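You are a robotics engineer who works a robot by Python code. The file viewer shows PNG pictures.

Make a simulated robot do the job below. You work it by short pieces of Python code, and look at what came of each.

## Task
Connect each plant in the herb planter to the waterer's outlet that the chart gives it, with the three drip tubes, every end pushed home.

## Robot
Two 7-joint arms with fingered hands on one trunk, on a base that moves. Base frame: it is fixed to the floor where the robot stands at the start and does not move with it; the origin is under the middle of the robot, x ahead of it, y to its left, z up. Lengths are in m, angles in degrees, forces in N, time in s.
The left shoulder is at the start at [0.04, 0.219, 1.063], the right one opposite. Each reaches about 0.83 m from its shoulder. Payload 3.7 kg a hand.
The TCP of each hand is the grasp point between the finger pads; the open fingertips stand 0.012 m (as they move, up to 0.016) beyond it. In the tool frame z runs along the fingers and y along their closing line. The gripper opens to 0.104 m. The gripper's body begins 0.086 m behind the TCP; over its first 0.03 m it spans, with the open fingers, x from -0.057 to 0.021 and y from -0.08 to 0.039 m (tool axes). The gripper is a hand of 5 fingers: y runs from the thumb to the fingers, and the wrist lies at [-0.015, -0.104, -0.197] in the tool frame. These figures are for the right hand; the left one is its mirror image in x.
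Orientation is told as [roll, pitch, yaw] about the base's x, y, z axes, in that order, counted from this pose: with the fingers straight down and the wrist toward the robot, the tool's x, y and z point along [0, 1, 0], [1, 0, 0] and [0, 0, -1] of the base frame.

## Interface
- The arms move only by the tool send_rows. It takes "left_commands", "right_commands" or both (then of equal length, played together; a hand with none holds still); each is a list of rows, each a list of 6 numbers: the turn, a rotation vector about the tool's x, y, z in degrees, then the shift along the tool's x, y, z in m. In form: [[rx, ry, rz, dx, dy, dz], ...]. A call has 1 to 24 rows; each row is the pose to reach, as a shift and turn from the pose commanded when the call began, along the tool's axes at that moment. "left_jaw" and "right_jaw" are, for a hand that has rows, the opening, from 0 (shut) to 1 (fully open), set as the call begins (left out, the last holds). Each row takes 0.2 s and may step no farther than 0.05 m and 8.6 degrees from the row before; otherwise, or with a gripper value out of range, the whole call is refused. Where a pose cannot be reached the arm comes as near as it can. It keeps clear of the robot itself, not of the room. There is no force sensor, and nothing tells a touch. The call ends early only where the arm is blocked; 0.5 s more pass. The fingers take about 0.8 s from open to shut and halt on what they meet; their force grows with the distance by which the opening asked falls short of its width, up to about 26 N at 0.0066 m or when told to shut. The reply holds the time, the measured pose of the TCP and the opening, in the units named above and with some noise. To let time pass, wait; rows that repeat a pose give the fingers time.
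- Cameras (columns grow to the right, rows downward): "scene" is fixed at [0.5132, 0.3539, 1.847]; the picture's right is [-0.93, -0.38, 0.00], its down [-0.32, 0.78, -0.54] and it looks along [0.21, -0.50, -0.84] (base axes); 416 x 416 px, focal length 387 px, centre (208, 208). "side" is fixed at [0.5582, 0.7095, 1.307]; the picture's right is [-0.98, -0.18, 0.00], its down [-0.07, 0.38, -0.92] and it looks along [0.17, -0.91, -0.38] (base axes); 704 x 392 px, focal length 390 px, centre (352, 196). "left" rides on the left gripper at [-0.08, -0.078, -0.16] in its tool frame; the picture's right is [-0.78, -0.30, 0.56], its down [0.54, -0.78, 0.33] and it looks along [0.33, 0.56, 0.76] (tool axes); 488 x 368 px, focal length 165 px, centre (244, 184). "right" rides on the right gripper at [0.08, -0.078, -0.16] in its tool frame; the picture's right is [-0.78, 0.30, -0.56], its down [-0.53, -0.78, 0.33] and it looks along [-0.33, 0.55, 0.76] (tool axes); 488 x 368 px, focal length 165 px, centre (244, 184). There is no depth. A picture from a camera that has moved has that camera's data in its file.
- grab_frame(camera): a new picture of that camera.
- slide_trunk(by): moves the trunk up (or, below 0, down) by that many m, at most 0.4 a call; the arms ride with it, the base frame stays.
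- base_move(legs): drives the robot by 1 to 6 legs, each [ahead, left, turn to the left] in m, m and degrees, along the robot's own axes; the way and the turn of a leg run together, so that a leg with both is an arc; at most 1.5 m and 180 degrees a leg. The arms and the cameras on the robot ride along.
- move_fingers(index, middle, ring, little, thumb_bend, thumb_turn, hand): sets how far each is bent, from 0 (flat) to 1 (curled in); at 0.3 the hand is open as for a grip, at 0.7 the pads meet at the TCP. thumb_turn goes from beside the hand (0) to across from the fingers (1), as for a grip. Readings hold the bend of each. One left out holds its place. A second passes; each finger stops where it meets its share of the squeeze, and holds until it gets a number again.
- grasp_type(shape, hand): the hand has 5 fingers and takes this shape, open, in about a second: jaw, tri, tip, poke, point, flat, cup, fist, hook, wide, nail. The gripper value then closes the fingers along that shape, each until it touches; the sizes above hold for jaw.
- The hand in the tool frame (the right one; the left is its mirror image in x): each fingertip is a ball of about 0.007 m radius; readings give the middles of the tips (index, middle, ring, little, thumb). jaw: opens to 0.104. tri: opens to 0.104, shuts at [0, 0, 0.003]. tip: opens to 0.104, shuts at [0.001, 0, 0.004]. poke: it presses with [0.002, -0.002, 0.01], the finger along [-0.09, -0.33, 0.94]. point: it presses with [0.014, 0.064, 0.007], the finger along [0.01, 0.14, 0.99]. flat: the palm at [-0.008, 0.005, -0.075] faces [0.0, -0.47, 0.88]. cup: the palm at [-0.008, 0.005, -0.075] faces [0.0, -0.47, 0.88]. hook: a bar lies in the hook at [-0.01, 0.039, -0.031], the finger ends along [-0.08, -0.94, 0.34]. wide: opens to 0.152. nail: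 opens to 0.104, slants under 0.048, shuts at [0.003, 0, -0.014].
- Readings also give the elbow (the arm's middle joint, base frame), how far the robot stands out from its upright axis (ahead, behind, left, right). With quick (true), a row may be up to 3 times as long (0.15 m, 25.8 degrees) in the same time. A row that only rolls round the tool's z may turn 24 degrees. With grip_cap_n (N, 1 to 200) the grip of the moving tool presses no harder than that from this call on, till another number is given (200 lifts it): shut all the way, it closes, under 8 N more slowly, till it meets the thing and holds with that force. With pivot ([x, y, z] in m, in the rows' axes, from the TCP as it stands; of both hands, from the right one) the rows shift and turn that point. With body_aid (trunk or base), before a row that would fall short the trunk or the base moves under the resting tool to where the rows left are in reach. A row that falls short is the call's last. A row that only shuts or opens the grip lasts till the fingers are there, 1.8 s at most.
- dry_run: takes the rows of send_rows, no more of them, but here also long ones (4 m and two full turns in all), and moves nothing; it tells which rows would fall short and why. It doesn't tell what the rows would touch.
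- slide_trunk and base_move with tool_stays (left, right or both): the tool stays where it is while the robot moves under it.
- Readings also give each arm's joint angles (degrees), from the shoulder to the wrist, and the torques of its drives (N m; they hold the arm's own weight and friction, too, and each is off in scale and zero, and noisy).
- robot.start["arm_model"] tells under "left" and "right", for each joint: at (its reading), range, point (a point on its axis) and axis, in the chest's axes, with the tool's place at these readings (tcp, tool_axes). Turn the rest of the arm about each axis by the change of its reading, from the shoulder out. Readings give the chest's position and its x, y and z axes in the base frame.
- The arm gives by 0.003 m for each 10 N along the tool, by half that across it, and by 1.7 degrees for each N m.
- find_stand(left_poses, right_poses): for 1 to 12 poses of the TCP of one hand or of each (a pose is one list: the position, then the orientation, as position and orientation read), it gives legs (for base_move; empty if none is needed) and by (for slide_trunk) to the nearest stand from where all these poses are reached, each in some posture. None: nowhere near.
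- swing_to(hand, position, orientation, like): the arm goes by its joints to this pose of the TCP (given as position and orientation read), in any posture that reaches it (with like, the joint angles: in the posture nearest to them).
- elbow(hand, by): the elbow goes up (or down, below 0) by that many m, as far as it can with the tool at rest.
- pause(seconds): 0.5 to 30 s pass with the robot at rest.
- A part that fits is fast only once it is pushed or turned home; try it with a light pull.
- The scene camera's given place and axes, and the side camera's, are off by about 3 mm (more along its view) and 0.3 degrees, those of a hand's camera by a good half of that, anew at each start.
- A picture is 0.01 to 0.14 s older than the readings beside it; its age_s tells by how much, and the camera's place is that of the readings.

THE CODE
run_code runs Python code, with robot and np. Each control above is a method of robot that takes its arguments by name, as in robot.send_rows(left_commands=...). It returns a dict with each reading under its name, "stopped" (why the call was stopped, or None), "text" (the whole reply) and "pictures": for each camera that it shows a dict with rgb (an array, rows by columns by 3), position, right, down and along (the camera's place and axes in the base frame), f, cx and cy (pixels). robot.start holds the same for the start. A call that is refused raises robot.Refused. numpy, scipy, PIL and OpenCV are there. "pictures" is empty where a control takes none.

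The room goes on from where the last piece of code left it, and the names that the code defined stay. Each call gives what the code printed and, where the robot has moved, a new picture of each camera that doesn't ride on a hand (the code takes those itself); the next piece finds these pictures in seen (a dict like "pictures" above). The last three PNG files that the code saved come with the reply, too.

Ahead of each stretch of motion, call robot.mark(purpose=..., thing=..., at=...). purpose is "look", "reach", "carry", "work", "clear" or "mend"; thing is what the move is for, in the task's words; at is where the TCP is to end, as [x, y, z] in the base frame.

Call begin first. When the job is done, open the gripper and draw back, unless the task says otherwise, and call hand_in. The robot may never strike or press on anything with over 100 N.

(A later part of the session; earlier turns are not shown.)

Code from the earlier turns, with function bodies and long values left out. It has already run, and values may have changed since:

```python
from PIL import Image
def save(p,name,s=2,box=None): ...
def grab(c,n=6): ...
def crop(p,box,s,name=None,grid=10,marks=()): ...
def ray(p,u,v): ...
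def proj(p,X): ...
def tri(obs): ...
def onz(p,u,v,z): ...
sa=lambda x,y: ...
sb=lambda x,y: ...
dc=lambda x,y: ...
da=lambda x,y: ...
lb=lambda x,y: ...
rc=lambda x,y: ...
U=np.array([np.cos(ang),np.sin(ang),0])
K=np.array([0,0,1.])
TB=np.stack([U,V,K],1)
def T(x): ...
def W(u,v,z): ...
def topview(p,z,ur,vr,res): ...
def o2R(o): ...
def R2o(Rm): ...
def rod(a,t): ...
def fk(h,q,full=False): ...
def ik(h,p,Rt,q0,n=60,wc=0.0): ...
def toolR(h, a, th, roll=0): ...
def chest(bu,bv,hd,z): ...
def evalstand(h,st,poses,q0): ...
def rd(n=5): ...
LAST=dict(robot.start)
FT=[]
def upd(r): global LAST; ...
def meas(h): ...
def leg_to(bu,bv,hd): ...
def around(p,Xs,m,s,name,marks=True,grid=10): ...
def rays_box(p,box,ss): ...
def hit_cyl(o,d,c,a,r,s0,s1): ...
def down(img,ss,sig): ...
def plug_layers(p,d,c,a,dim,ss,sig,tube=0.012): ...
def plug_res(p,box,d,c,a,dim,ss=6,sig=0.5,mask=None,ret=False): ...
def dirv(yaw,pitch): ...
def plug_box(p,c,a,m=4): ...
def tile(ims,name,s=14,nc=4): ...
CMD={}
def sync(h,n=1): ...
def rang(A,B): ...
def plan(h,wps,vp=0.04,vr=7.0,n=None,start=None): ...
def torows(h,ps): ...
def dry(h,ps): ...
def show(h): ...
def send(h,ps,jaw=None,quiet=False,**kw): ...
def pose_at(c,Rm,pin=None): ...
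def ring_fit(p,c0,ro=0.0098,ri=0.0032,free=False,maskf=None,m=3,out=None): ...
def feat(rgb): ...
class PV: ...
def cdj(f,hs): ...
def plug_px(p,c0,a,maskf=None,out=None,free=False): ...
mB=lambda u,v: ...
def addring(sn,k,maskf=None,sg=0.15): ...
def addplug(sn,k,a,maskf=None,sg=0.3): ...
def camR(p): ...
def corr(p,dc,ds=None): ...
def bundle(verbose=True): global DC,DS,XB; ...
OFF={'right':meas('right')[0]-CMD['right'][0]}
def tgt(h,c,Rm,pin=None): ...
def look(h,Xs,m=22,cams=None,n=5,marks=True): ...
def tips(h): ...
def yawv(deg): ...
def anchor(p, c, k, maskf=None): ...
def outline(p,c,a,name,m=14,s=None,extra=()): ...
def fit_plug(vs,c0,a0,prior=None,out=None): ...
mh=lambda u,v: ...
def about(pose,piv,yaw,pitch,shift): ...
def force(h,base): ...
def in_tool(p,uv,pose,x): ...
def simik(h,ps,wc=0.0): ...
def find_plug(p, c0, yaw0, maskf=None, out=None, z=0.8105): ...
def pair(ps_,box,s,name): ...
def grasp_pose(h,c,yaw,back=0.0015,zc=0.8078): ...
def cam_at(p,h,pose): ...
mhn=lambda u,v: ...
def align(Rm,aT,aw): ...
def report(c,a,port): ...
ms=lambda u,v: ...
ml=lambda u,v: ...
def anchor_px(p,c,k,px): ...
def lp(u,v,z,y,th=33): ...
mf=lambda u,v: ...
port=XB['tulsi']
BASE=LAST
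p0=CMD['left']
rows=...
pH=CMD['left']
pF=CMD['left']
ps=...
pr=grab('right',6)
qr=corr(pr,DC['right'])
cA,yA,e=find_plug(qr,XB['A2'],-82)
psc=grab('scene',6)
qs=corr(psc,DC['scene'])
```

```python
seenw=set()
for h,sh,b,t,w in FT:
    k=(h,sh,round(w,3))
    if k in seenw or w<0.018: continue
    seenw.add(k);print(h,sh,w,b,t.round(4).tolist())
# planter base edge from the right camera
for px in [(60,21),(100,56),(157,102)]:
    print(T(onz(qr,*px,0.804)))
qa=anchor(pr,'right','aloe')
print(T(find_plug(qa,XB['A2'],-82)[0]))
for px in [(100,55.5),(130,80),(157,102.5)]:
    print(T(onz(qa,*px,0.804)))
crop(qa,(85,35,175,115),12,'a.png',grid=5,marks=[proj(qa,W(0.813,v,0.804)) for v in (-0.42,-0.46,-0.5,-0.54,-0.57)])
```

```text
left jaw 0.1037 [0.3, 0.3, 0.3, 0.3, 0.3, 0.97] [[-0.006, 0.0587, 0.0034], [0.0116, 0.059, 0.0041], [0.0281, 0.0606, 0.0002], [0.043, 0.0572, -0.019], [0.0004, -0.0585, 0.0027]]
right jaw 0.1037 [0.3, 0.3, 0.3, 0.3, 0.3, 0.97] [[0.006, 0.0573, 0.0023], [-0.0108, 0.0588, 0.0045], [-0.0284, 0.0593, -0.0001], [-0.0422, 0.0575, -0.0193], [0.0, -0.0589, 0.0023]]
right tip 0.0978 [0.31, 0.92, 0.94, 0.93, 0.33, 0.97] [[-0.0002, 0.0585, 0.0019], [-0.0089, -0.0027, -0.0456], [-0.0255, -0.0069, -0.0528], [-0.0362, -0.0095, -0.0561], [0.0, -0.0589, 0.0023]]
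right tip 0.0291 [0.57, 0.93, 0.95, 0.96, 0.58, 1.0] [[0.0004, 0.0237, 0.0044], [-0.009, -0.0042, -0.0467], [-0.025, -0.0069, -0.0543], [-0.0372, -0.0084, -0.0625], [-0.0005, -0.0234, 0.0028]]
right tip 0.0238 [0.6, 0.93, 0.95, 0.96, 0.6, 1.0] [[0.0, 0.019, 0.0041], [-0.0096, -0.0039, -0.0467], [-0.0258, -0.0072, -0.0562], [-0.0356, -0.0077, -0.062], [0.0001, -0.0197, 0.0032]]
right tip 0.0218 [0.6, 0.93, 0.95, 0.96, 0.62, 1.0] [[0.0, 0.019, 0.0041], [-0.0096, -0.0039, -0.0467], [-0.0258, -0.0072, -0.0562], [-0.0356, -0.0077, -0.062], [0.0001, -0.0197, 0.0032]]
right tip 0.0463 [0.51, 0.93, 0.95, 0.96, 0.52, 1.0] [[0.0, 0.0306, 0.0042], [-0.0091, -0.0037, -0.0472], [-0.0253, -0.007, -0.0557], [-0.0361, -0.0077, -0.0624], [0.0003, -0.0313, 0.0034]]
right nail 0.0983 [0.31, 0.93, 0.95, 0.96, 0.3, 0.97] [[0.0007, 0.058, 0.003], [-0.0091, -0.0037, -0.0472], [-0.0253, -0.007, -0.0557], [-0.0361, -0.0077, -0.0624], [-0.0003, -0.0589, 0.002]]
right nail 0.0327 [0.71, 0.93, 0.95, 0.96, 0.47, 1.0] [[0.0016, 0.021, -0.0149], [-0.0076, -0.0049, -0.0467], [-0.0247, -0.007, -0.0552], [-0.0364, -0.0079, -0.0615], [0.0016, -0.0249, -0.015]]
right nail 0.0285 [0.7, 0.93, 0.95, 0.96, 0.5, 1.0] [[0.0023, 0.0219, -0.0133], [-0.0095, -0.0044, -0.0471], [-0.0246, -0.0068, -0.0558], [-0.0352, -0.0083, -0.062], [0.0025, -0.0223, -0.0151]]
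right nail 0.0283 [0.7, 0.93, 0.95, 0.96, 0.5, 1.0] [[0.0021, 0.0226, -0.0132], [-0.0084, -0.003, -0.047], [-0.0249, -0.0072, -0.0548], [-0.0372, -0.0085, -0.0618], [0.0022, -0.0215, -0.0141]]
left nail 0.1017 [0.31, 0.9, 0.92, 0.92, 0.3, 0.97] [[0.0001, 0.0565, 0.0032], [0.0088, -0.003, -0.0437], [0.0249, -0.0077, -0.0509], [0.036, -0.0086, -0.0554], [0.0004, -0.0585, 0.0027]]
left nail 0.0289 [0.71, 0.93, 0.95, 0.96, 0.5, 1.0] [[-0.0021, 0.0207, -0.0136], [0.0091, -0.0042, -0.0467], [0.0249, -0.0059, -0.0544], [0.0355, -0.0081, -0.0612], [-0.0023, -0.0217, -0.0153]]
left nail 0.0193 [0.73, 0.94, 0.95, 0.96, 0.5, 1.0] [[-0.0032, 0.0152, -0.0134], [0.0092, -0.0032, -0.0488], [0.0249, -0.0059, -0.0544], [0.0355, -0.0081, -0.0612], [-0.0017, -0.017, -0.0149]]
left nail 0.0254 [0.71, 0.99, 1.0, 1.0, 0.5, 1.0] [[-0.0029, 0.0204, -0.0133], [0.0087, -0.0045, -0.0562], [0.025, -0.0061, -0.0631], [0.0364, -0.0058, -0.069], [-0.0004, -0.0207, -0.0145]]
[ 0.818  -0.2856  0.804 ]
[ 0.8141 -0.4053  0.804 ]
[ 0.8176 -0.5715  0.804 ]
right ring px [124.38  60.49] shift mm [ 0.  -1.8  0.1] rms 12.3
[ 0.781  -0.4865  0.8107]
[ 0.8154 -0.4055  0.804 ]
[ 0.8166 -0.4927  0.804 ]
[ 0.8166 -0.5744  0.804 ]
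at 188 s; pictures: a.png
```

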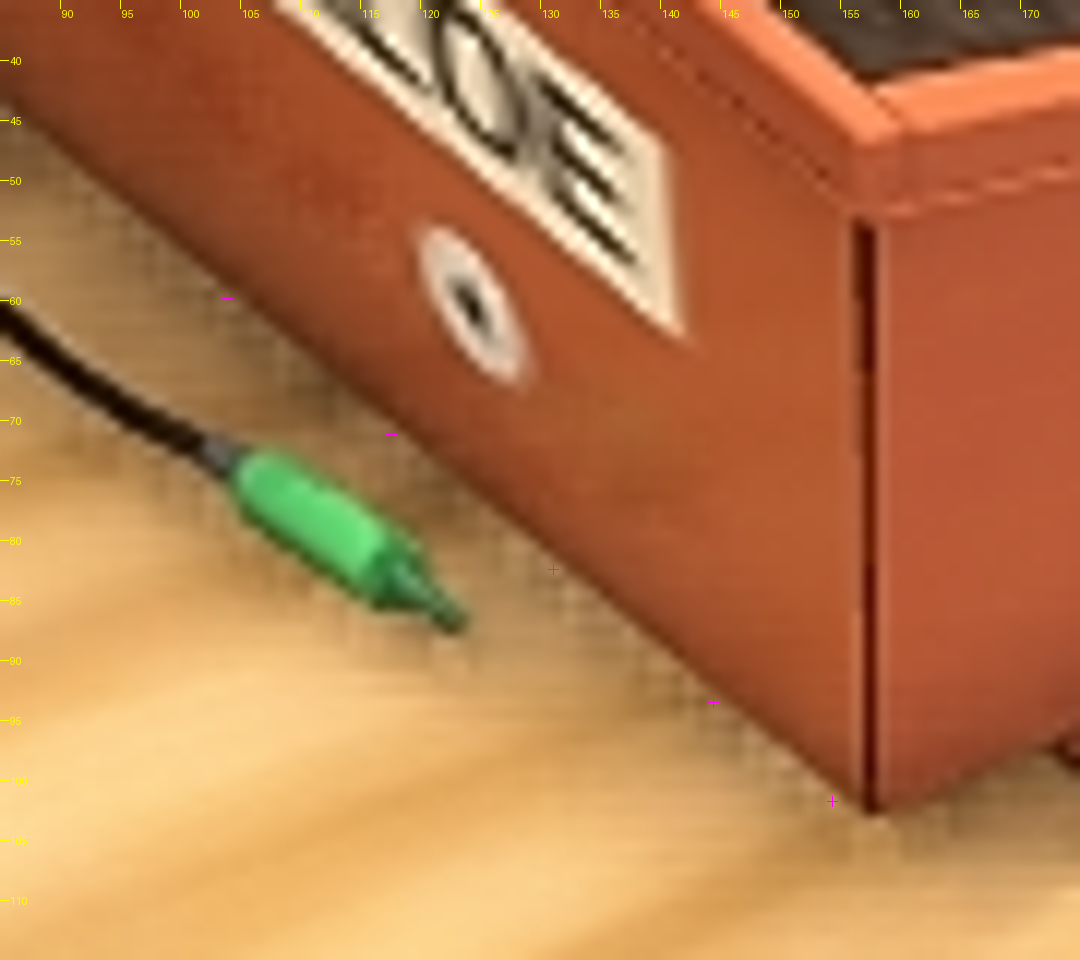

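```python
cA=W(0.7808,-0.4862,0.8107);yA=-82
Rk=toolR('left',yawv(-80),33)
itip=np.array([0.0,0.0573,0.003])
tipt=W(0.7995,-0.4795,0.8145)
rake0=(tipt-Rk@itip-OFF['left'],Rk)
hov=(rake0[0]+K*0.035,Rk)
p0=CMD['left']
rel=[(p0[0]+U*0.002,p0[1])]*2
w1=(p0[0]+W(-0.012,0,0.033),p0[1])
w2=(p0[0]+W(-0.045,-0.012,0.056),toolR('left',yawv(-5),33))
psA=plan('left',[w1,w2],start=rel[-1])
w3=(W(0.725,-0.41,0.885),toolR('left',yawv(-45),33))
psB=plan('left',[w3,hov],start=w2)
print(len(psA),len(psB))
for q in psA+psB: print(T(q[0]),'index tip',T(q[0]+q[1]@itip))
r=dry('left',(rel+psA+psB)[:24])
```

```text
4 13
[ 0.8022 -0.3125  0.8453] index tip [ 0.8029 -0.2552  0.8428]
[ 0.788  -0.3129  0.8698] index tip [ 0.7888 -0.2556  0.8673]
[ 0.7673 -0.3207  0.8848] index tip [ 0.772  -0.2636  0.8823]
[ 0.7587 -0.3245  0.8883] index tip [ 0.7654 -0.2676  0.8858]
[ 0.7551 -0.3295  0.8883] index tip [ 0.7641 -0.2728  0.8858]
[ 0.7471 -0.3415  0.8882] index tip [ 0.7617 -0.286   0.8857]
[ 0.7391 -0.3557  0.8878] index tip [ 0.76   -0.3023  0.8853]
[ 0.7328 -0.37    0.8873] index tip [ 0.7598 -0.3194  0.8848]
[ 0.7283 -0.3843  0.8866] index tip [ 0.7609 -0.3372  0.8841]
[ 0.7256 -0.3988  0.8858] index tip [ 0.7636 -0.3558  0.8833]
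[ 0.725  -0.4133  0.8847] index tip [ 0.7677 -0.3751  0.8822]
[ 0.7258 -0.4279  0.8815] index tip [ 0.7727 -0.3949  0.879 ]
[ 0.7279 -0.4426  0.8759] index tip [ 0.7783 -0.4153  0.8734]
[ 0.7314 -0.4574  0.8685] index tip [ 0.7846 -0.4362  0.866 ]
[ 0.7365 -0.4723  0.8599] index tip [ 0.7918 -0.4574  0.8574]
[ 0.7414 -0.4835  0.853 ] index tip [ 0.7978 -0.4735  0.8504]
[ 0.7433 -0.4872  0.8506] index tip [ 0.8    -0.4789  0.8481]
19 rows; every row is in reach
left fingertips at the last pose, as now bent (base frame): [[0.602, -0.658, 0.863], [0.594, -0.621, 0.896], [0.594, -0.603, 0.892], [0.594, -0.591, 0.89], [0.579, -0.656, 0.865]]
at 188 s; pictures: scene, side
```

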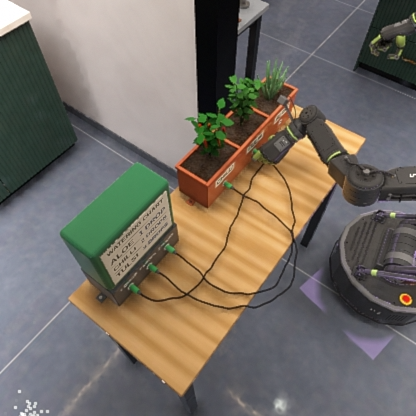

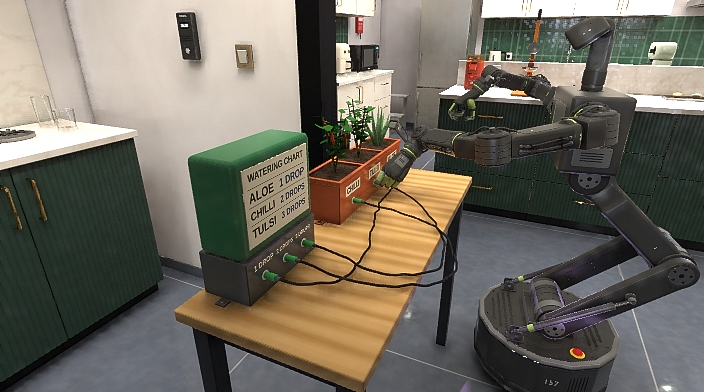

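```python
hov=(rake0[0]+K*0.035-U*0.003,Rk)
psB=plan('left',[w3,hov],start=w2)
robot.mark(purpose='clear',thing='tube end in the TULSI port',at=[float(x) for x in w2[0]])
send('left',rel,jaw=0.27,quiet=True);print(LAST['left_grip_width'])
if LAST['left_grip_width']>0.023:
    send('left',psA,quiet=True)
    robot.mark(purpose='reach',thing='free end of the tube from the 1 DROP outlet',at=[float(x) for x in rake0[0]])
    send('left',psB,jaw=1.0)
    BASE=LAST
    print([T(t) for t in tips('left')])
    P52=look('left',[cA+yawv(yA)*0.03,cA-yawv(yA)*0.03,XB['aloe']+K*0.03,cA-U*0.05],m=25,cams=['left','right'],marks=False)
    p=grab('side',6);around(corr(p,DC['side']),[XB['tulsi'],XB['tulsi']-U*0.05,cA-U*0.05,XB['aloe']+K*0.08],14,None,'c.png',marks=False,grid=5)
```

```text
0.0311
left t 193.0 tcp [ 0.74   -0.4875  0.8523] meas-cmd mm [-0.3 -0.3  1.7] rot [-0.2  -0.03 -0.  ] w 0.1017 stopped None
   tips [0.0003, 0.0584, 0.0017] [0.0, -0.0586, 0.002] bend [0.3, 0.93, 0.95, 0.96, 0.32, 0.97] 
   q [84.4, 44.6, -92.4, 99.2, -118.1, 40.3, -101.0] tq [9.74, 0.71, 9.33, 0.28, -0.35, -0.49, -0.08] elbow [ 0.397  -0.1938  1.0407] chest [ 0.1905 -0.6594  1.0634]
[array([ 0.7976, -0.4781,  0.8507]), array([ 0.6825, -0.4988,  0.8506])]
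a.png (191, 120, 294, 265) 7.586206896551724
b.png (65, 20, 150, 113) 11.827956989247312
c.png (360, 132, 425, 198) 16.666666666666668
at 193 s; pictures: scene, side, a.png, b.png, c.png
```

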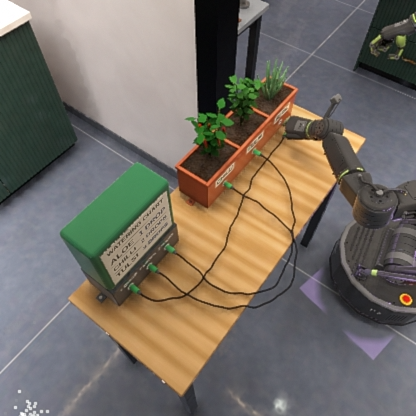

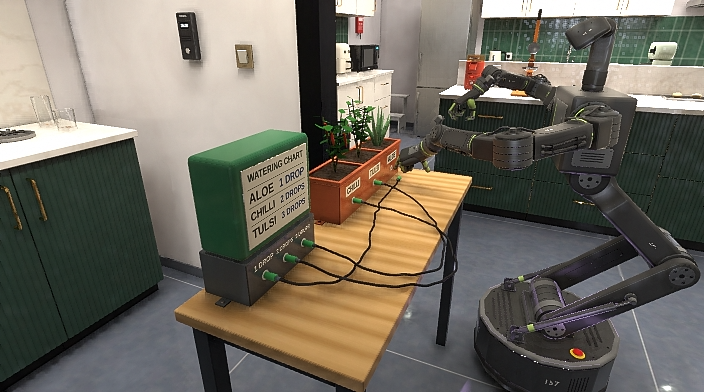

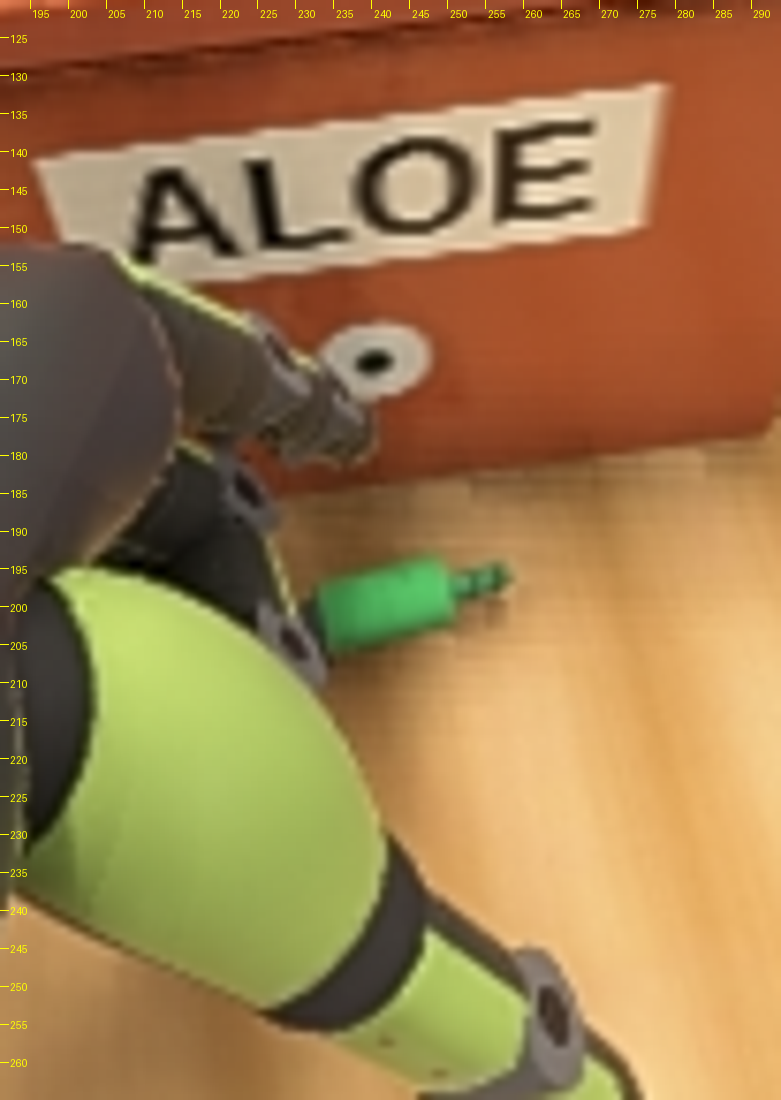

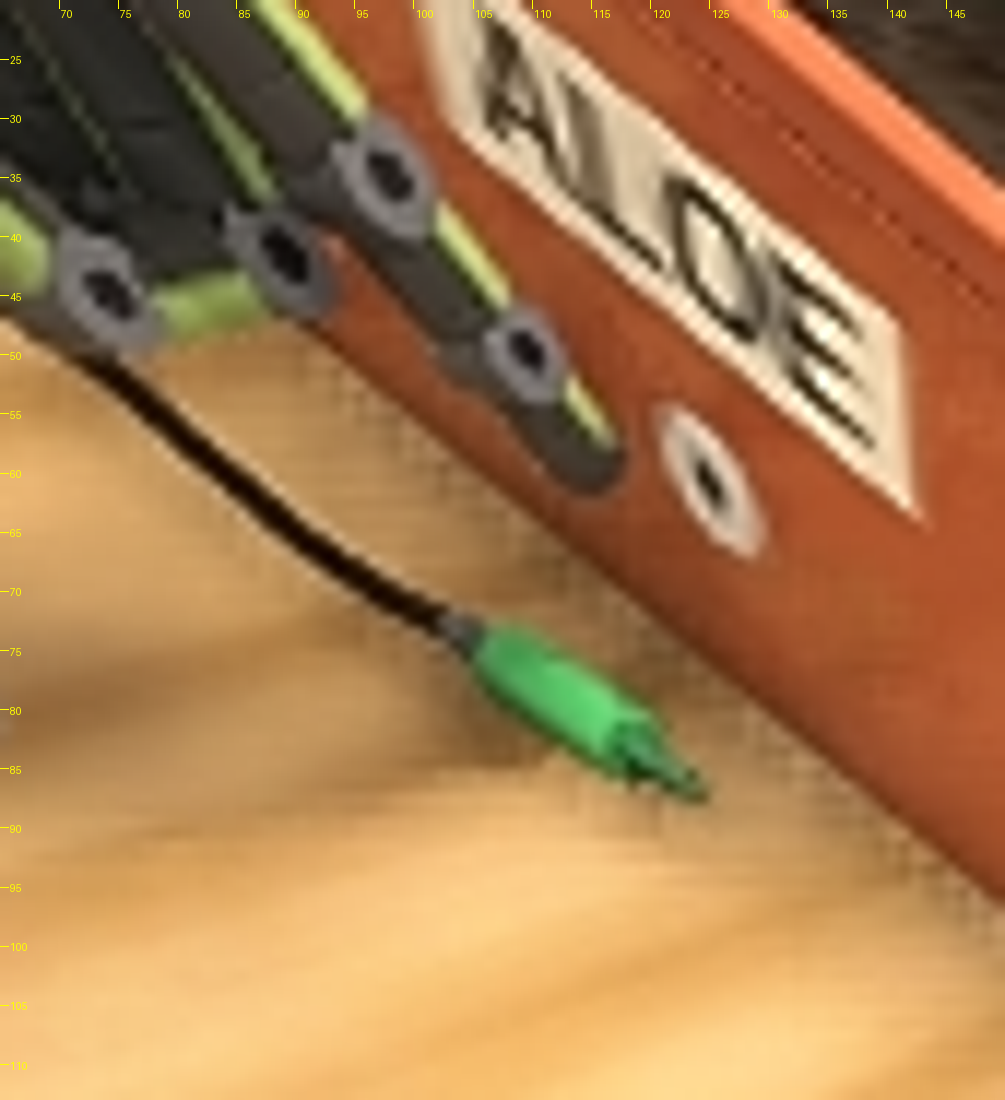

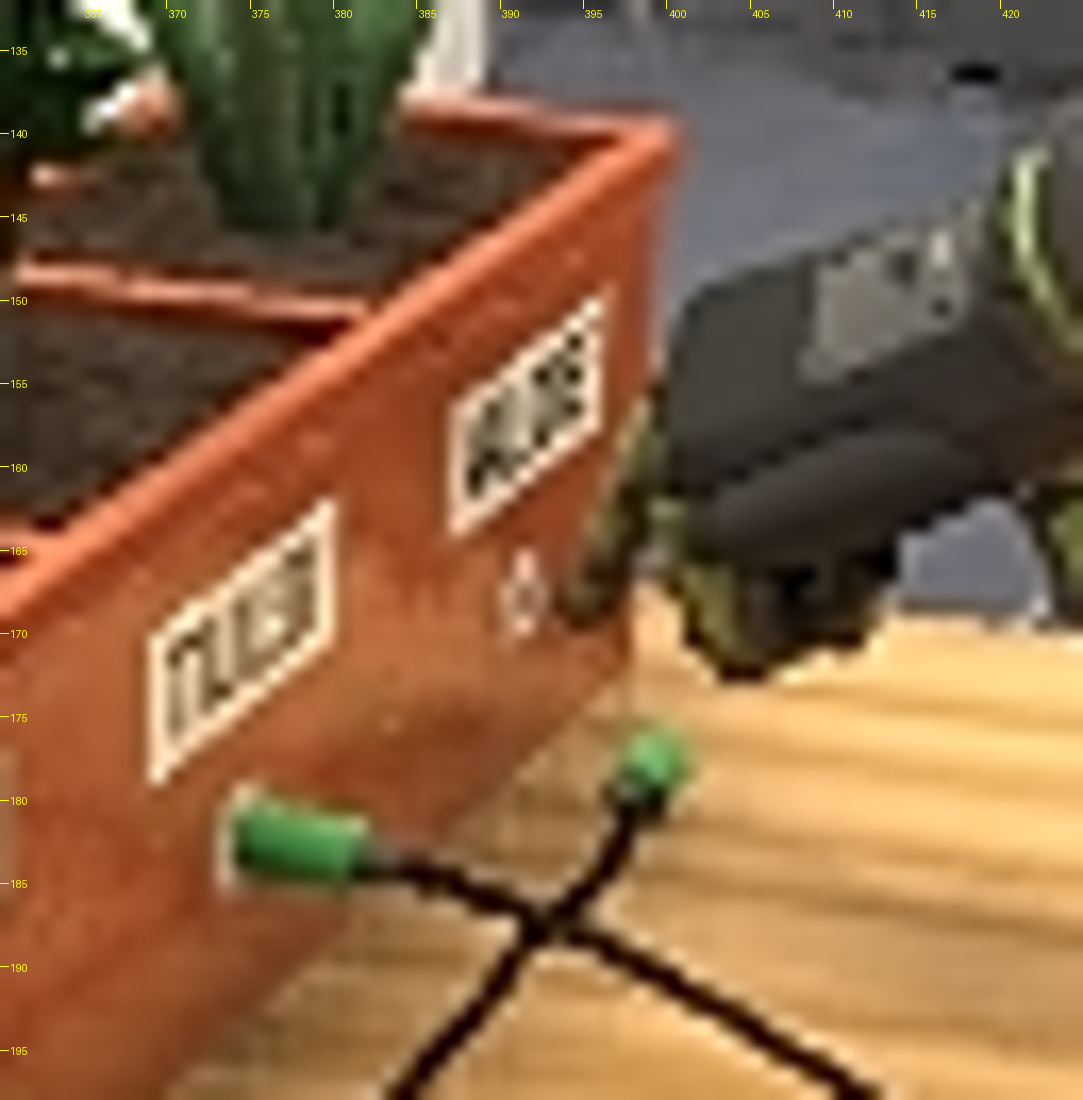

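```python
qL=anchor_px(P52['left'],'left','aloe',(240.5,167.6))
qR=anchor_px(P52['right'],'right','aloe',(124.8,60.6))
qS=anchor_px(p,'side','aloe',(391.4,167.8))
for nm,obs in [('L+R',[(qL,235.7,176.8),(qR,114.6,58.5)]),('all',[(qL,235.7,176.8),(qR,114.6,58.5),(qS,394.8,168)])]:
    X,e=tri(obs);print(nm,T(X),e)
print('plug L',[(T(c),y,e) for c,y,e in [find_plug(qL,cA,-82,maskf=lambda u,v:u>234)]],'R',[(T(c),y,e) for c,y,e in [find_plug(qR,cA,-82)]])
X,e=tri([(qL,258.3,195.8),(qR,124,86.8)]);print('spigot tip',T(X),e)
print('wall foot',[T(onz(qL,*px,0.804)) for px in [(230,185),(260,181.5),(292,177.5)]])
```

```text
L+R [ 0.7969 -0.4811  0.8502] [array([-0.02, -0.36]), array([-0.15,  0.17])]
all [ 0.7966 -0.4815  0.8514] [array([ 0.27, -0.75]), array([-0.26, -0.26]), array([0.13, 0.26])]
plug L [(array([ 0.7819, -0.4861,  0.8107]), np.float64(-82.49639156836542), np.float64(5.686102052306179))] R [(array([ 0.7814, -0.4889,  0.8107]), np.float64(-82.81632717402499), np.float64(12.695532948559798))]
spigot tip [ 0.7845 -0.5118  0.8111] [array([0. , 0.1]), array([ 0.05, -0.04])]
wall foot [array([ 0.8161, -0.4697,  0.804 ]), array([ 0.8158, -0.5203,  0.804 ]), array([ 0.816 , -0.5752,  0.804 ])]
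at 193 s; pictures: none, as the robot has not moved
```

```python
p0=CMD['left']
d0=W(0.0048,0.0012,-0.036)
low=(p0[0]+d0,p0[1])
robot.mark(purpose='reach',thing='free end of the tube from the 1 DROP outlet',at=[float(x) for x in low[0]])
send('left',plan('left',[(p0[0]+W(0.0042,0.001,-0.018),p0[1]),low],n=4));print(force('left',BASE),[T(t) for t in tips('left')])
P53=look('left',[cA+yawv(yA)*0.03,cA-yawv(yA)*0.03,XB['aloe'],cA-U*0.03],m=20,cams=['left','right'],marks=False)
```

```text
left t 194.2 tcp [ 0.7436 -0.4857  0.8151] meas-cmd mm [-1.5  0.4  0.5] rot [-0.28 -0.15  0.1 ] w 0.1017 stopped None
   tips [0.0003, 0.0584, 0.0017] [0.0, -0.0586, 0.002] bend [0.3, 0.93, 0.95, 0.96, 0.32, 0.97] 
   q [81.6, 43.4, -94.9, 96.6, -121.9, 36.0, -99.5] tq [9.98, 0.65, 9.13, 0.45, -0.34, -0.5, -0.08] elbow [ 0.4043 -0.1964  1.0256] chest [ 0.1925 -0.6591  1.0624]
[-0.2 -0.1  0. ] [array([ 0.8012, -0.4761,  0.8136]), array([ 0.6861, -0.497 ,  0.8133])]
a.png (195, 125, 291, 236) 9.90990990990991
b.png (80, 40, 145, 108) 16.176470588235293
at 194 s; pictures: scene, side, a.png, b.png
```

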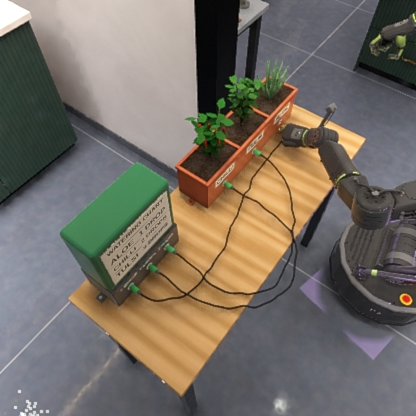

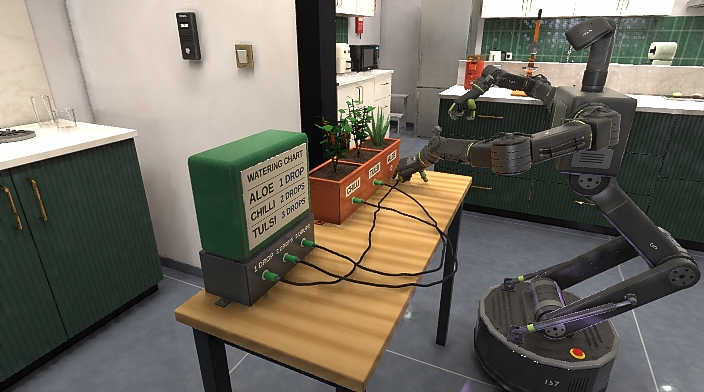

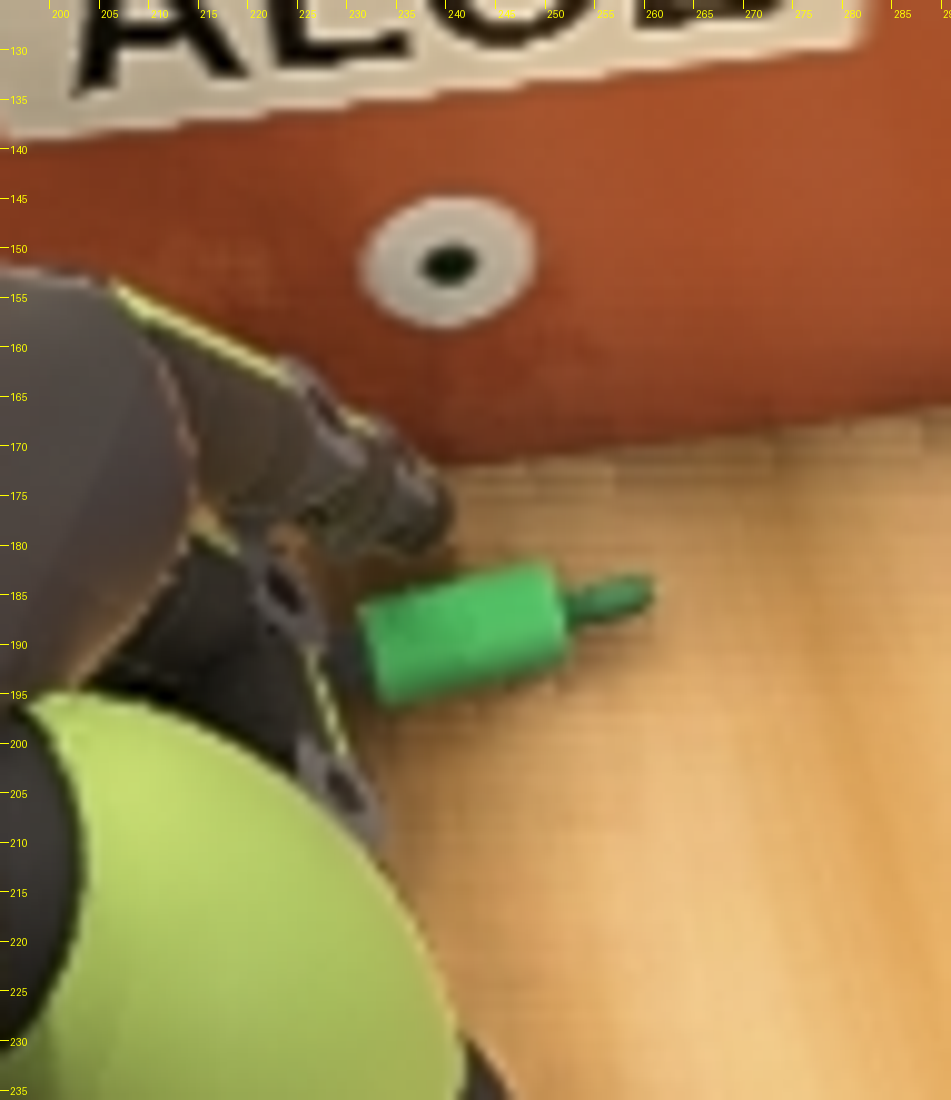

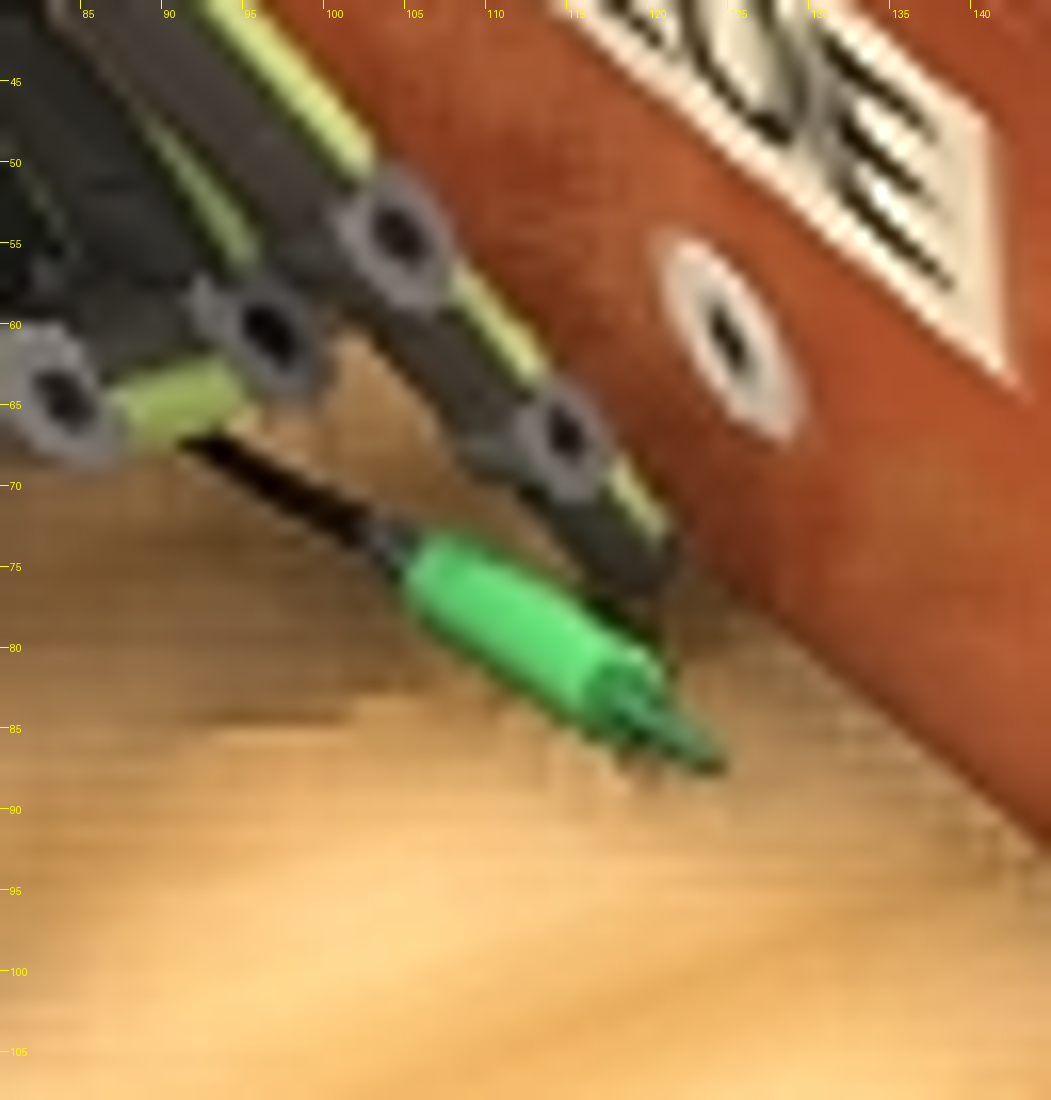

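```python
p0=CMD['left']
ps=[(p0[0]+d,p0[1]) for d in (W(-0.004,0,0),W(-0.010,-0.0003,0),W(-0.017,-0.0006,0),W(-0.023,-0.001,0),W(-0.024,-0.001,0),W(-0.017,-0.001,0.0005),W(-0.010,-0.001,0.001))]
robot.mark(purpose='work',thing='draw the free end of the 1 DROP tube away from the planter',at=[float(x) for x in ps[-1][0]])
send('left',ps,jaw=0.55);print(force('left',BASE),[T(t) for t in tips('left')])
c0=W(0.743,-0.484,0.8107)
P54=look('left',[c0+yawv(-90)*0.035,c0-yawv(-90)*0.035,c0+U*0.04,c0-U*0.04],m=15,cams=['left','right'],marks=False)
```

```text
left t 196.0 tcp [ 0.7336 -0.4871  0.8172] meas-cmd mm [-1.5 -0.   1.6] rot [-0.3  -0.05  0.1 ] w 0.0565 stopped None
   tips [0.0002, 0.0354, -0.0075] [0.0002, -0.0359, -0.0081] bend [0.53, 0.93, 0.95, 0.96, 0.38, 1.0] 
   q [81.2, 44.7, -94.3, 99.3, -123.5, 37.2, -97.8] tq [10.03, 0.61, 9.04, 0.47, -0.37, -0.46, -0.08] elbow [ 0.3948 -0.1923  1.0243] chest [ 0.1925 -0.6591  1.0624]
[-0.1 -0.  -0.1] [array([ 0.7677, -0.4766,  0.8234]), array([ 0.6974, -0.4888,  0.8239])]
a.png (196, 165, 291, 263) 11.224489795918368
b.png (59, 57, 128, 110) 15.942028985507246
at 196 s; pictures: scene, side, a.png, b.png
```

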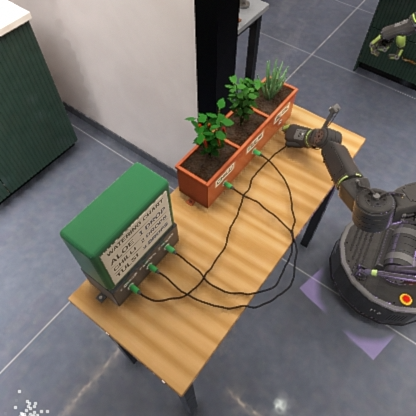

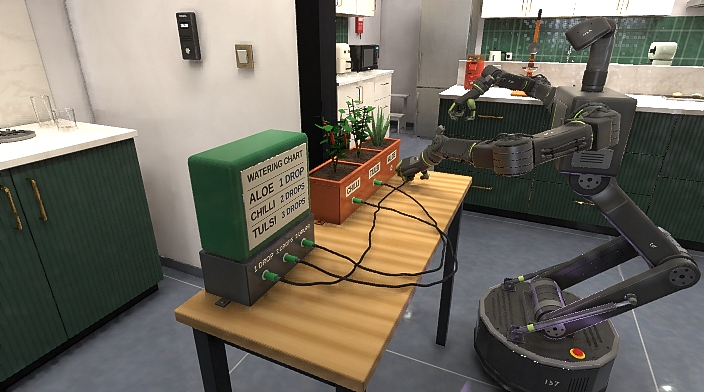

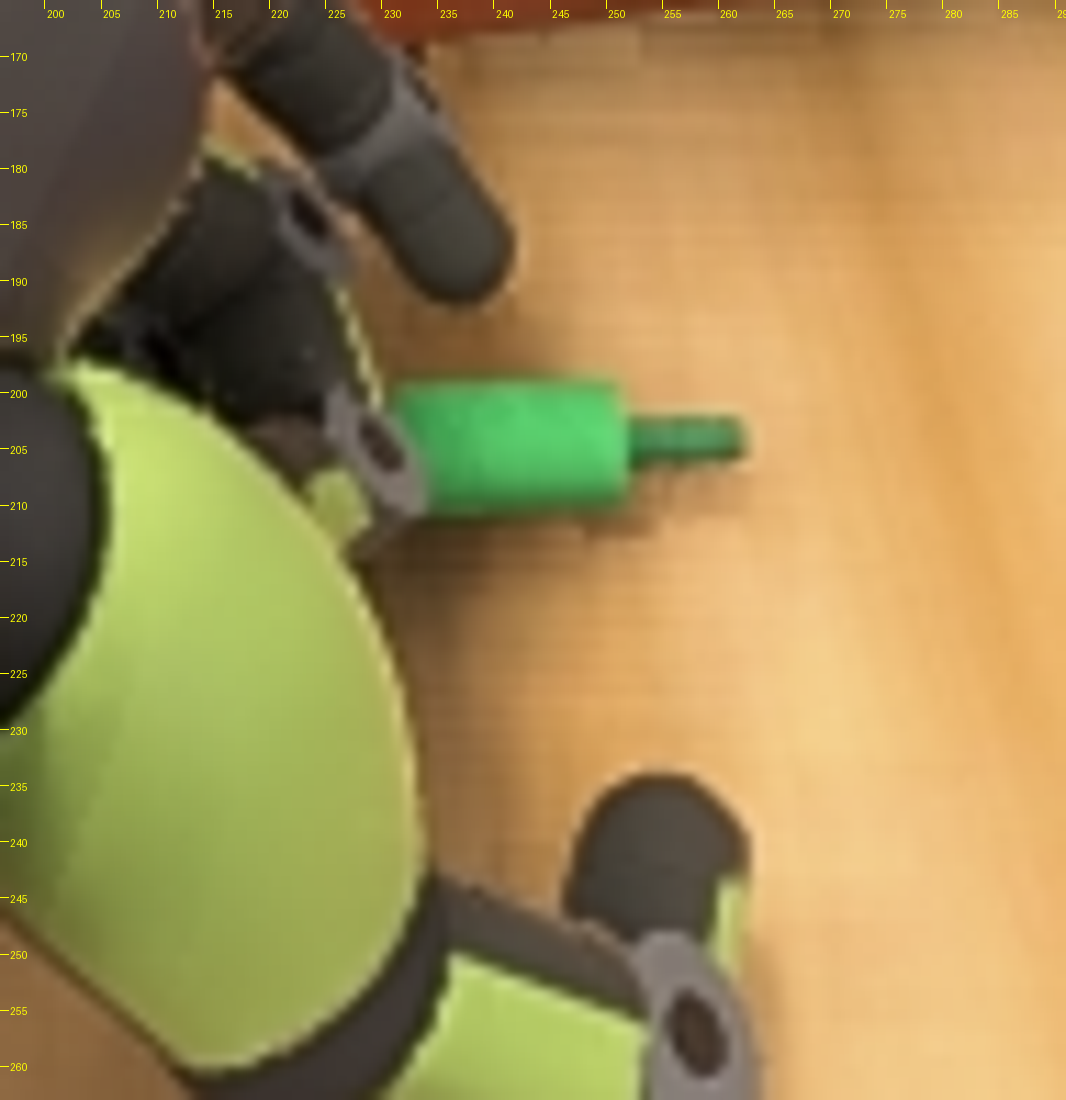

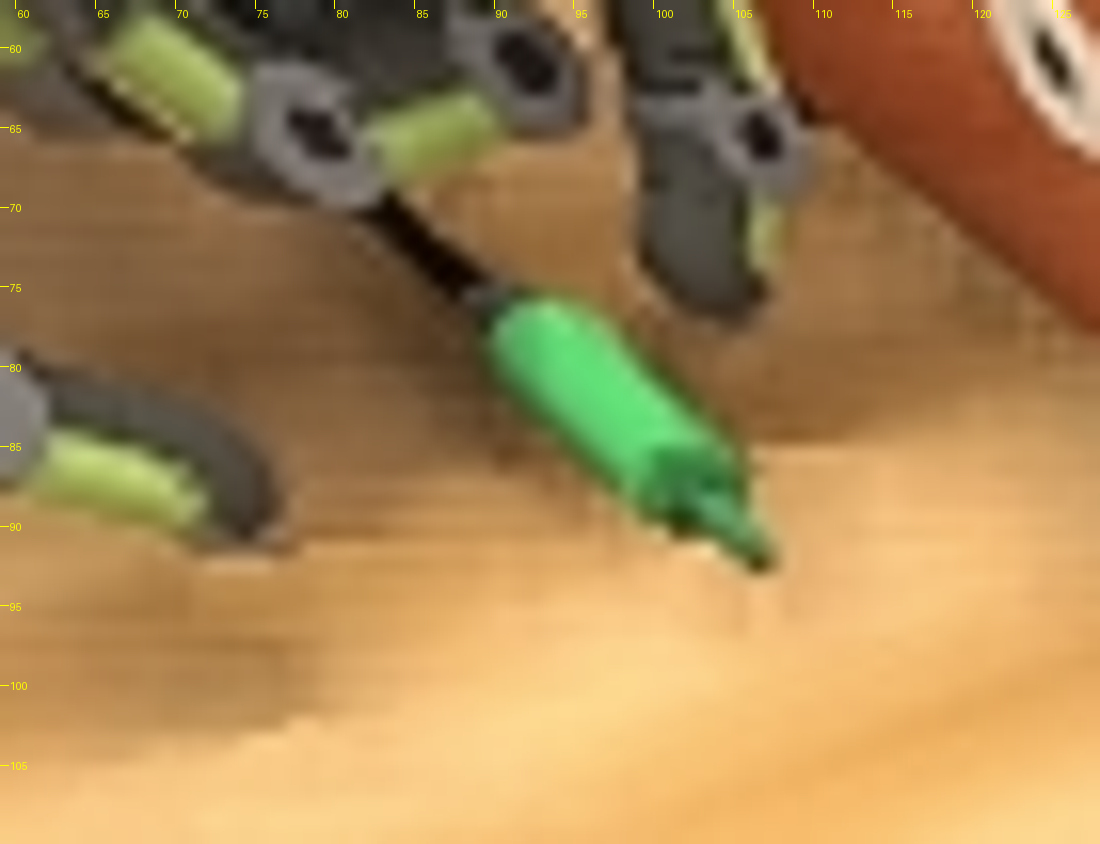

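```python
qL=corr(P54['left'],DC['left']);qR=anchor_px(P54['right'],'right','aloe',(124.8,60.6))
c0=W(0.749,-0.484,0.8107)
c1,y1,e=find_plug(qL,c0,-97,maskf=lambda u,v:(u>234.5)&(v>194));print(T(c1),y1,e)
c2,y2,e=find_plug(qR,c0,-97);print(T(c2),y2,e)
outline(qL,c1,yawv(y1),'a.png');outline(qR,c2,yawv(y2),'b.png')
print('cam pos vs cmd', np.round((P54['left']['position']-(CMD['left'][0]+CMD['left'][1]@np.array([-0.08,-0.078,-0.16])))@TB*1e3,1))
print('wall foot',[T(onz(qL,*px,0.804)) for px in [(230,168.7),(245,167),(255,166)]])
Image.fromarray(P54['right']['rgb'][:150,:200]).resize((1000,750),Image.BICUBIC).save('c.png')
```

```text
[ 0.7522 -0.4816  0.8107] -96.00782590940725 5.29533278006067
[ 0.748  -0.4858  0.8107] -96.10984175574669 7.704531492142886
cam pos vs cmd [-0.1  0.5  2.9]
wall foot [array([ 0.8193, -0.4716,  0.804 ]), array([ 0.8191, -0.4948,  0.804 ]), array([ 0.8187, -0.5102,  0.804 ])]
at 196 s; pictures: a.png, b.png, c.png
```

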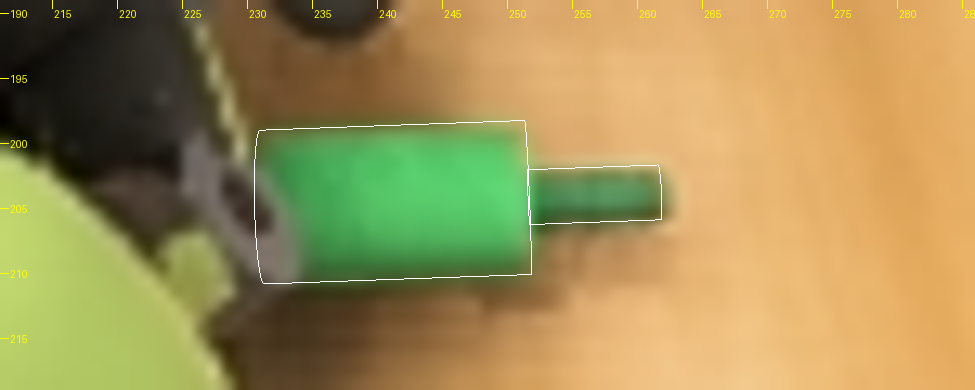

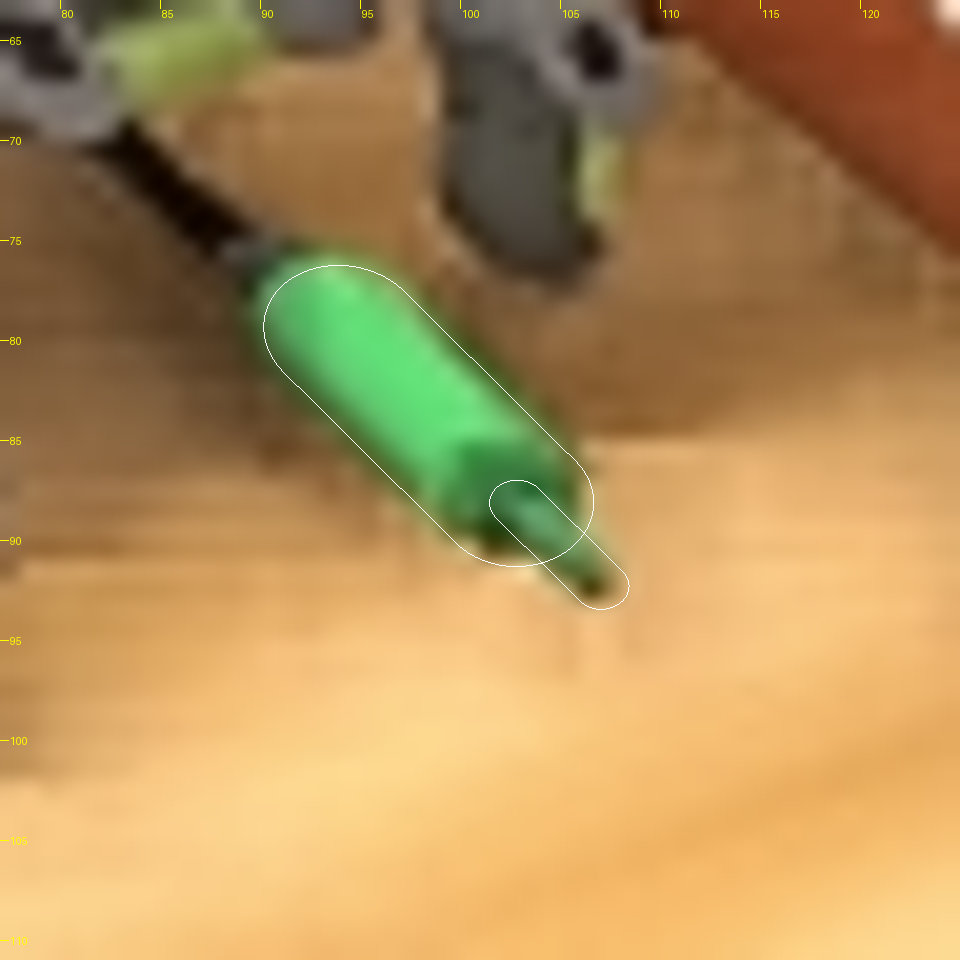

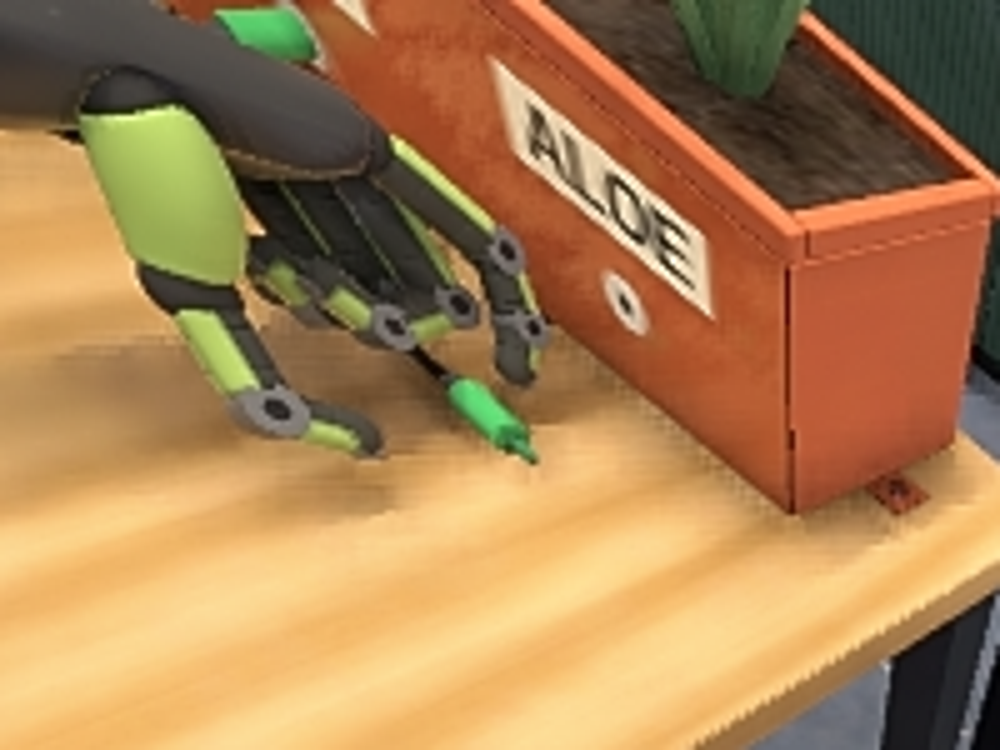

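```python
g=grasp_pose('left',c1,-94.5,back=0.0055,zc=0.8075);g=(g[0]+W(-0.0023,-0.0004,0),g[1])
p0=CMD['left']
print('shift',np.round((g[0]-p0[0])@TB*1e3,1),T(g[0]))
ps=plan('left',[(g[0]+K*0.018,g[1]),(g[0]+K*0.008,g[1]),g],n=6)
for q in ps: print(T(q[0]),round(rang(q[1],g[1]),1))
r=dry('left',ps)
```

```text
shift [ 16.7   4.2 -23. ] [ 0.7518 -0.4829  0.7926]
[ 0.7382 -0.4863  0.8156] 11.8
[ 0.7444 -0.4847  0.8152] 6.4
[ 0.7495 -0.4835  0.8139] 2.0
[ 0.7517 -0.4829  0.8115] 0.1
[ 0.7518 -0.4829  0.7987] 0.0
[ 0.7518 -0.4829  0.7926] 0.0
6 rows; every row is in reach
left fingertips at the last pose, as now bent (base frame): [[0.637, -0.667, 0.799], [0.61, -0.627, 0.828], [0.613, -0.608, 0.826], [0.615, -0.596, 0.825], [0.57, -0.643, 0.8]]
at 196 s; pictures: scene, side
```

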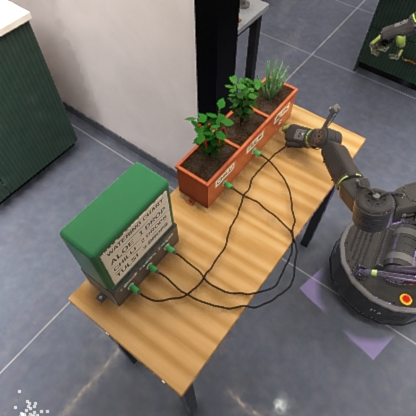

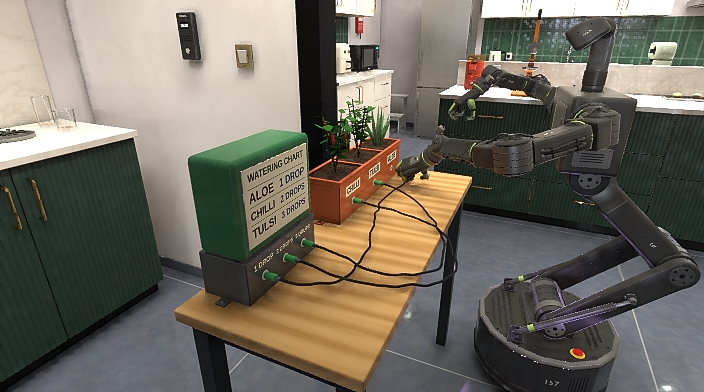

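```python
ps=ps[:4]+[(g[0]+K*0.0105,g[1]),(g[0]+K*0.004,g[1]),g]
robot.mark(purpose='reach',thing='free end of the tube from the 1 DROP outlet',at=[float(x) for x in g[0]])
send('left',ps,jaw=0.27);print(force('left',BASE))
P55=look('left',[c1+yawv(y1)*0.03,c1-yawv(y1)*0.03,c1+U*0.05],m=20,cams=['left','right'],marks=False)
```

```text
left t 197.7 tcp [ 0.7517 -0.4832  0.7961] meas-cmd mm [-0.1 -0.3  3.5] rot [-0.02 -0.2  -0.  ] w 0.0277 stopped None
   tips [-0.0021, 0.021, -0.0139] [-0.0023, -0.0218, -0.0153] bend [0.71, 0.93, 0.95, 0.96, 0.5, 1.0] 
   q [80.1, 40.7, -95.1, 84.0, -88.5, 30.0, -143.2] tq [8.76, -0.05, 6.57, 0.27, -0.01, -0.27, -0.21] elbow [ 0.4106 -0.2066  1.0154] chest [ 0.1922 -0.6591  1.0624]
[ 0.4 -2.4 -3.9]
a.png (193, 148, 297, 241) 10.576923076923077
b.png (69, 52, 140, 112) 15.492957746478874
at 198 s; pictures: scene, side, a.png, b.png
```

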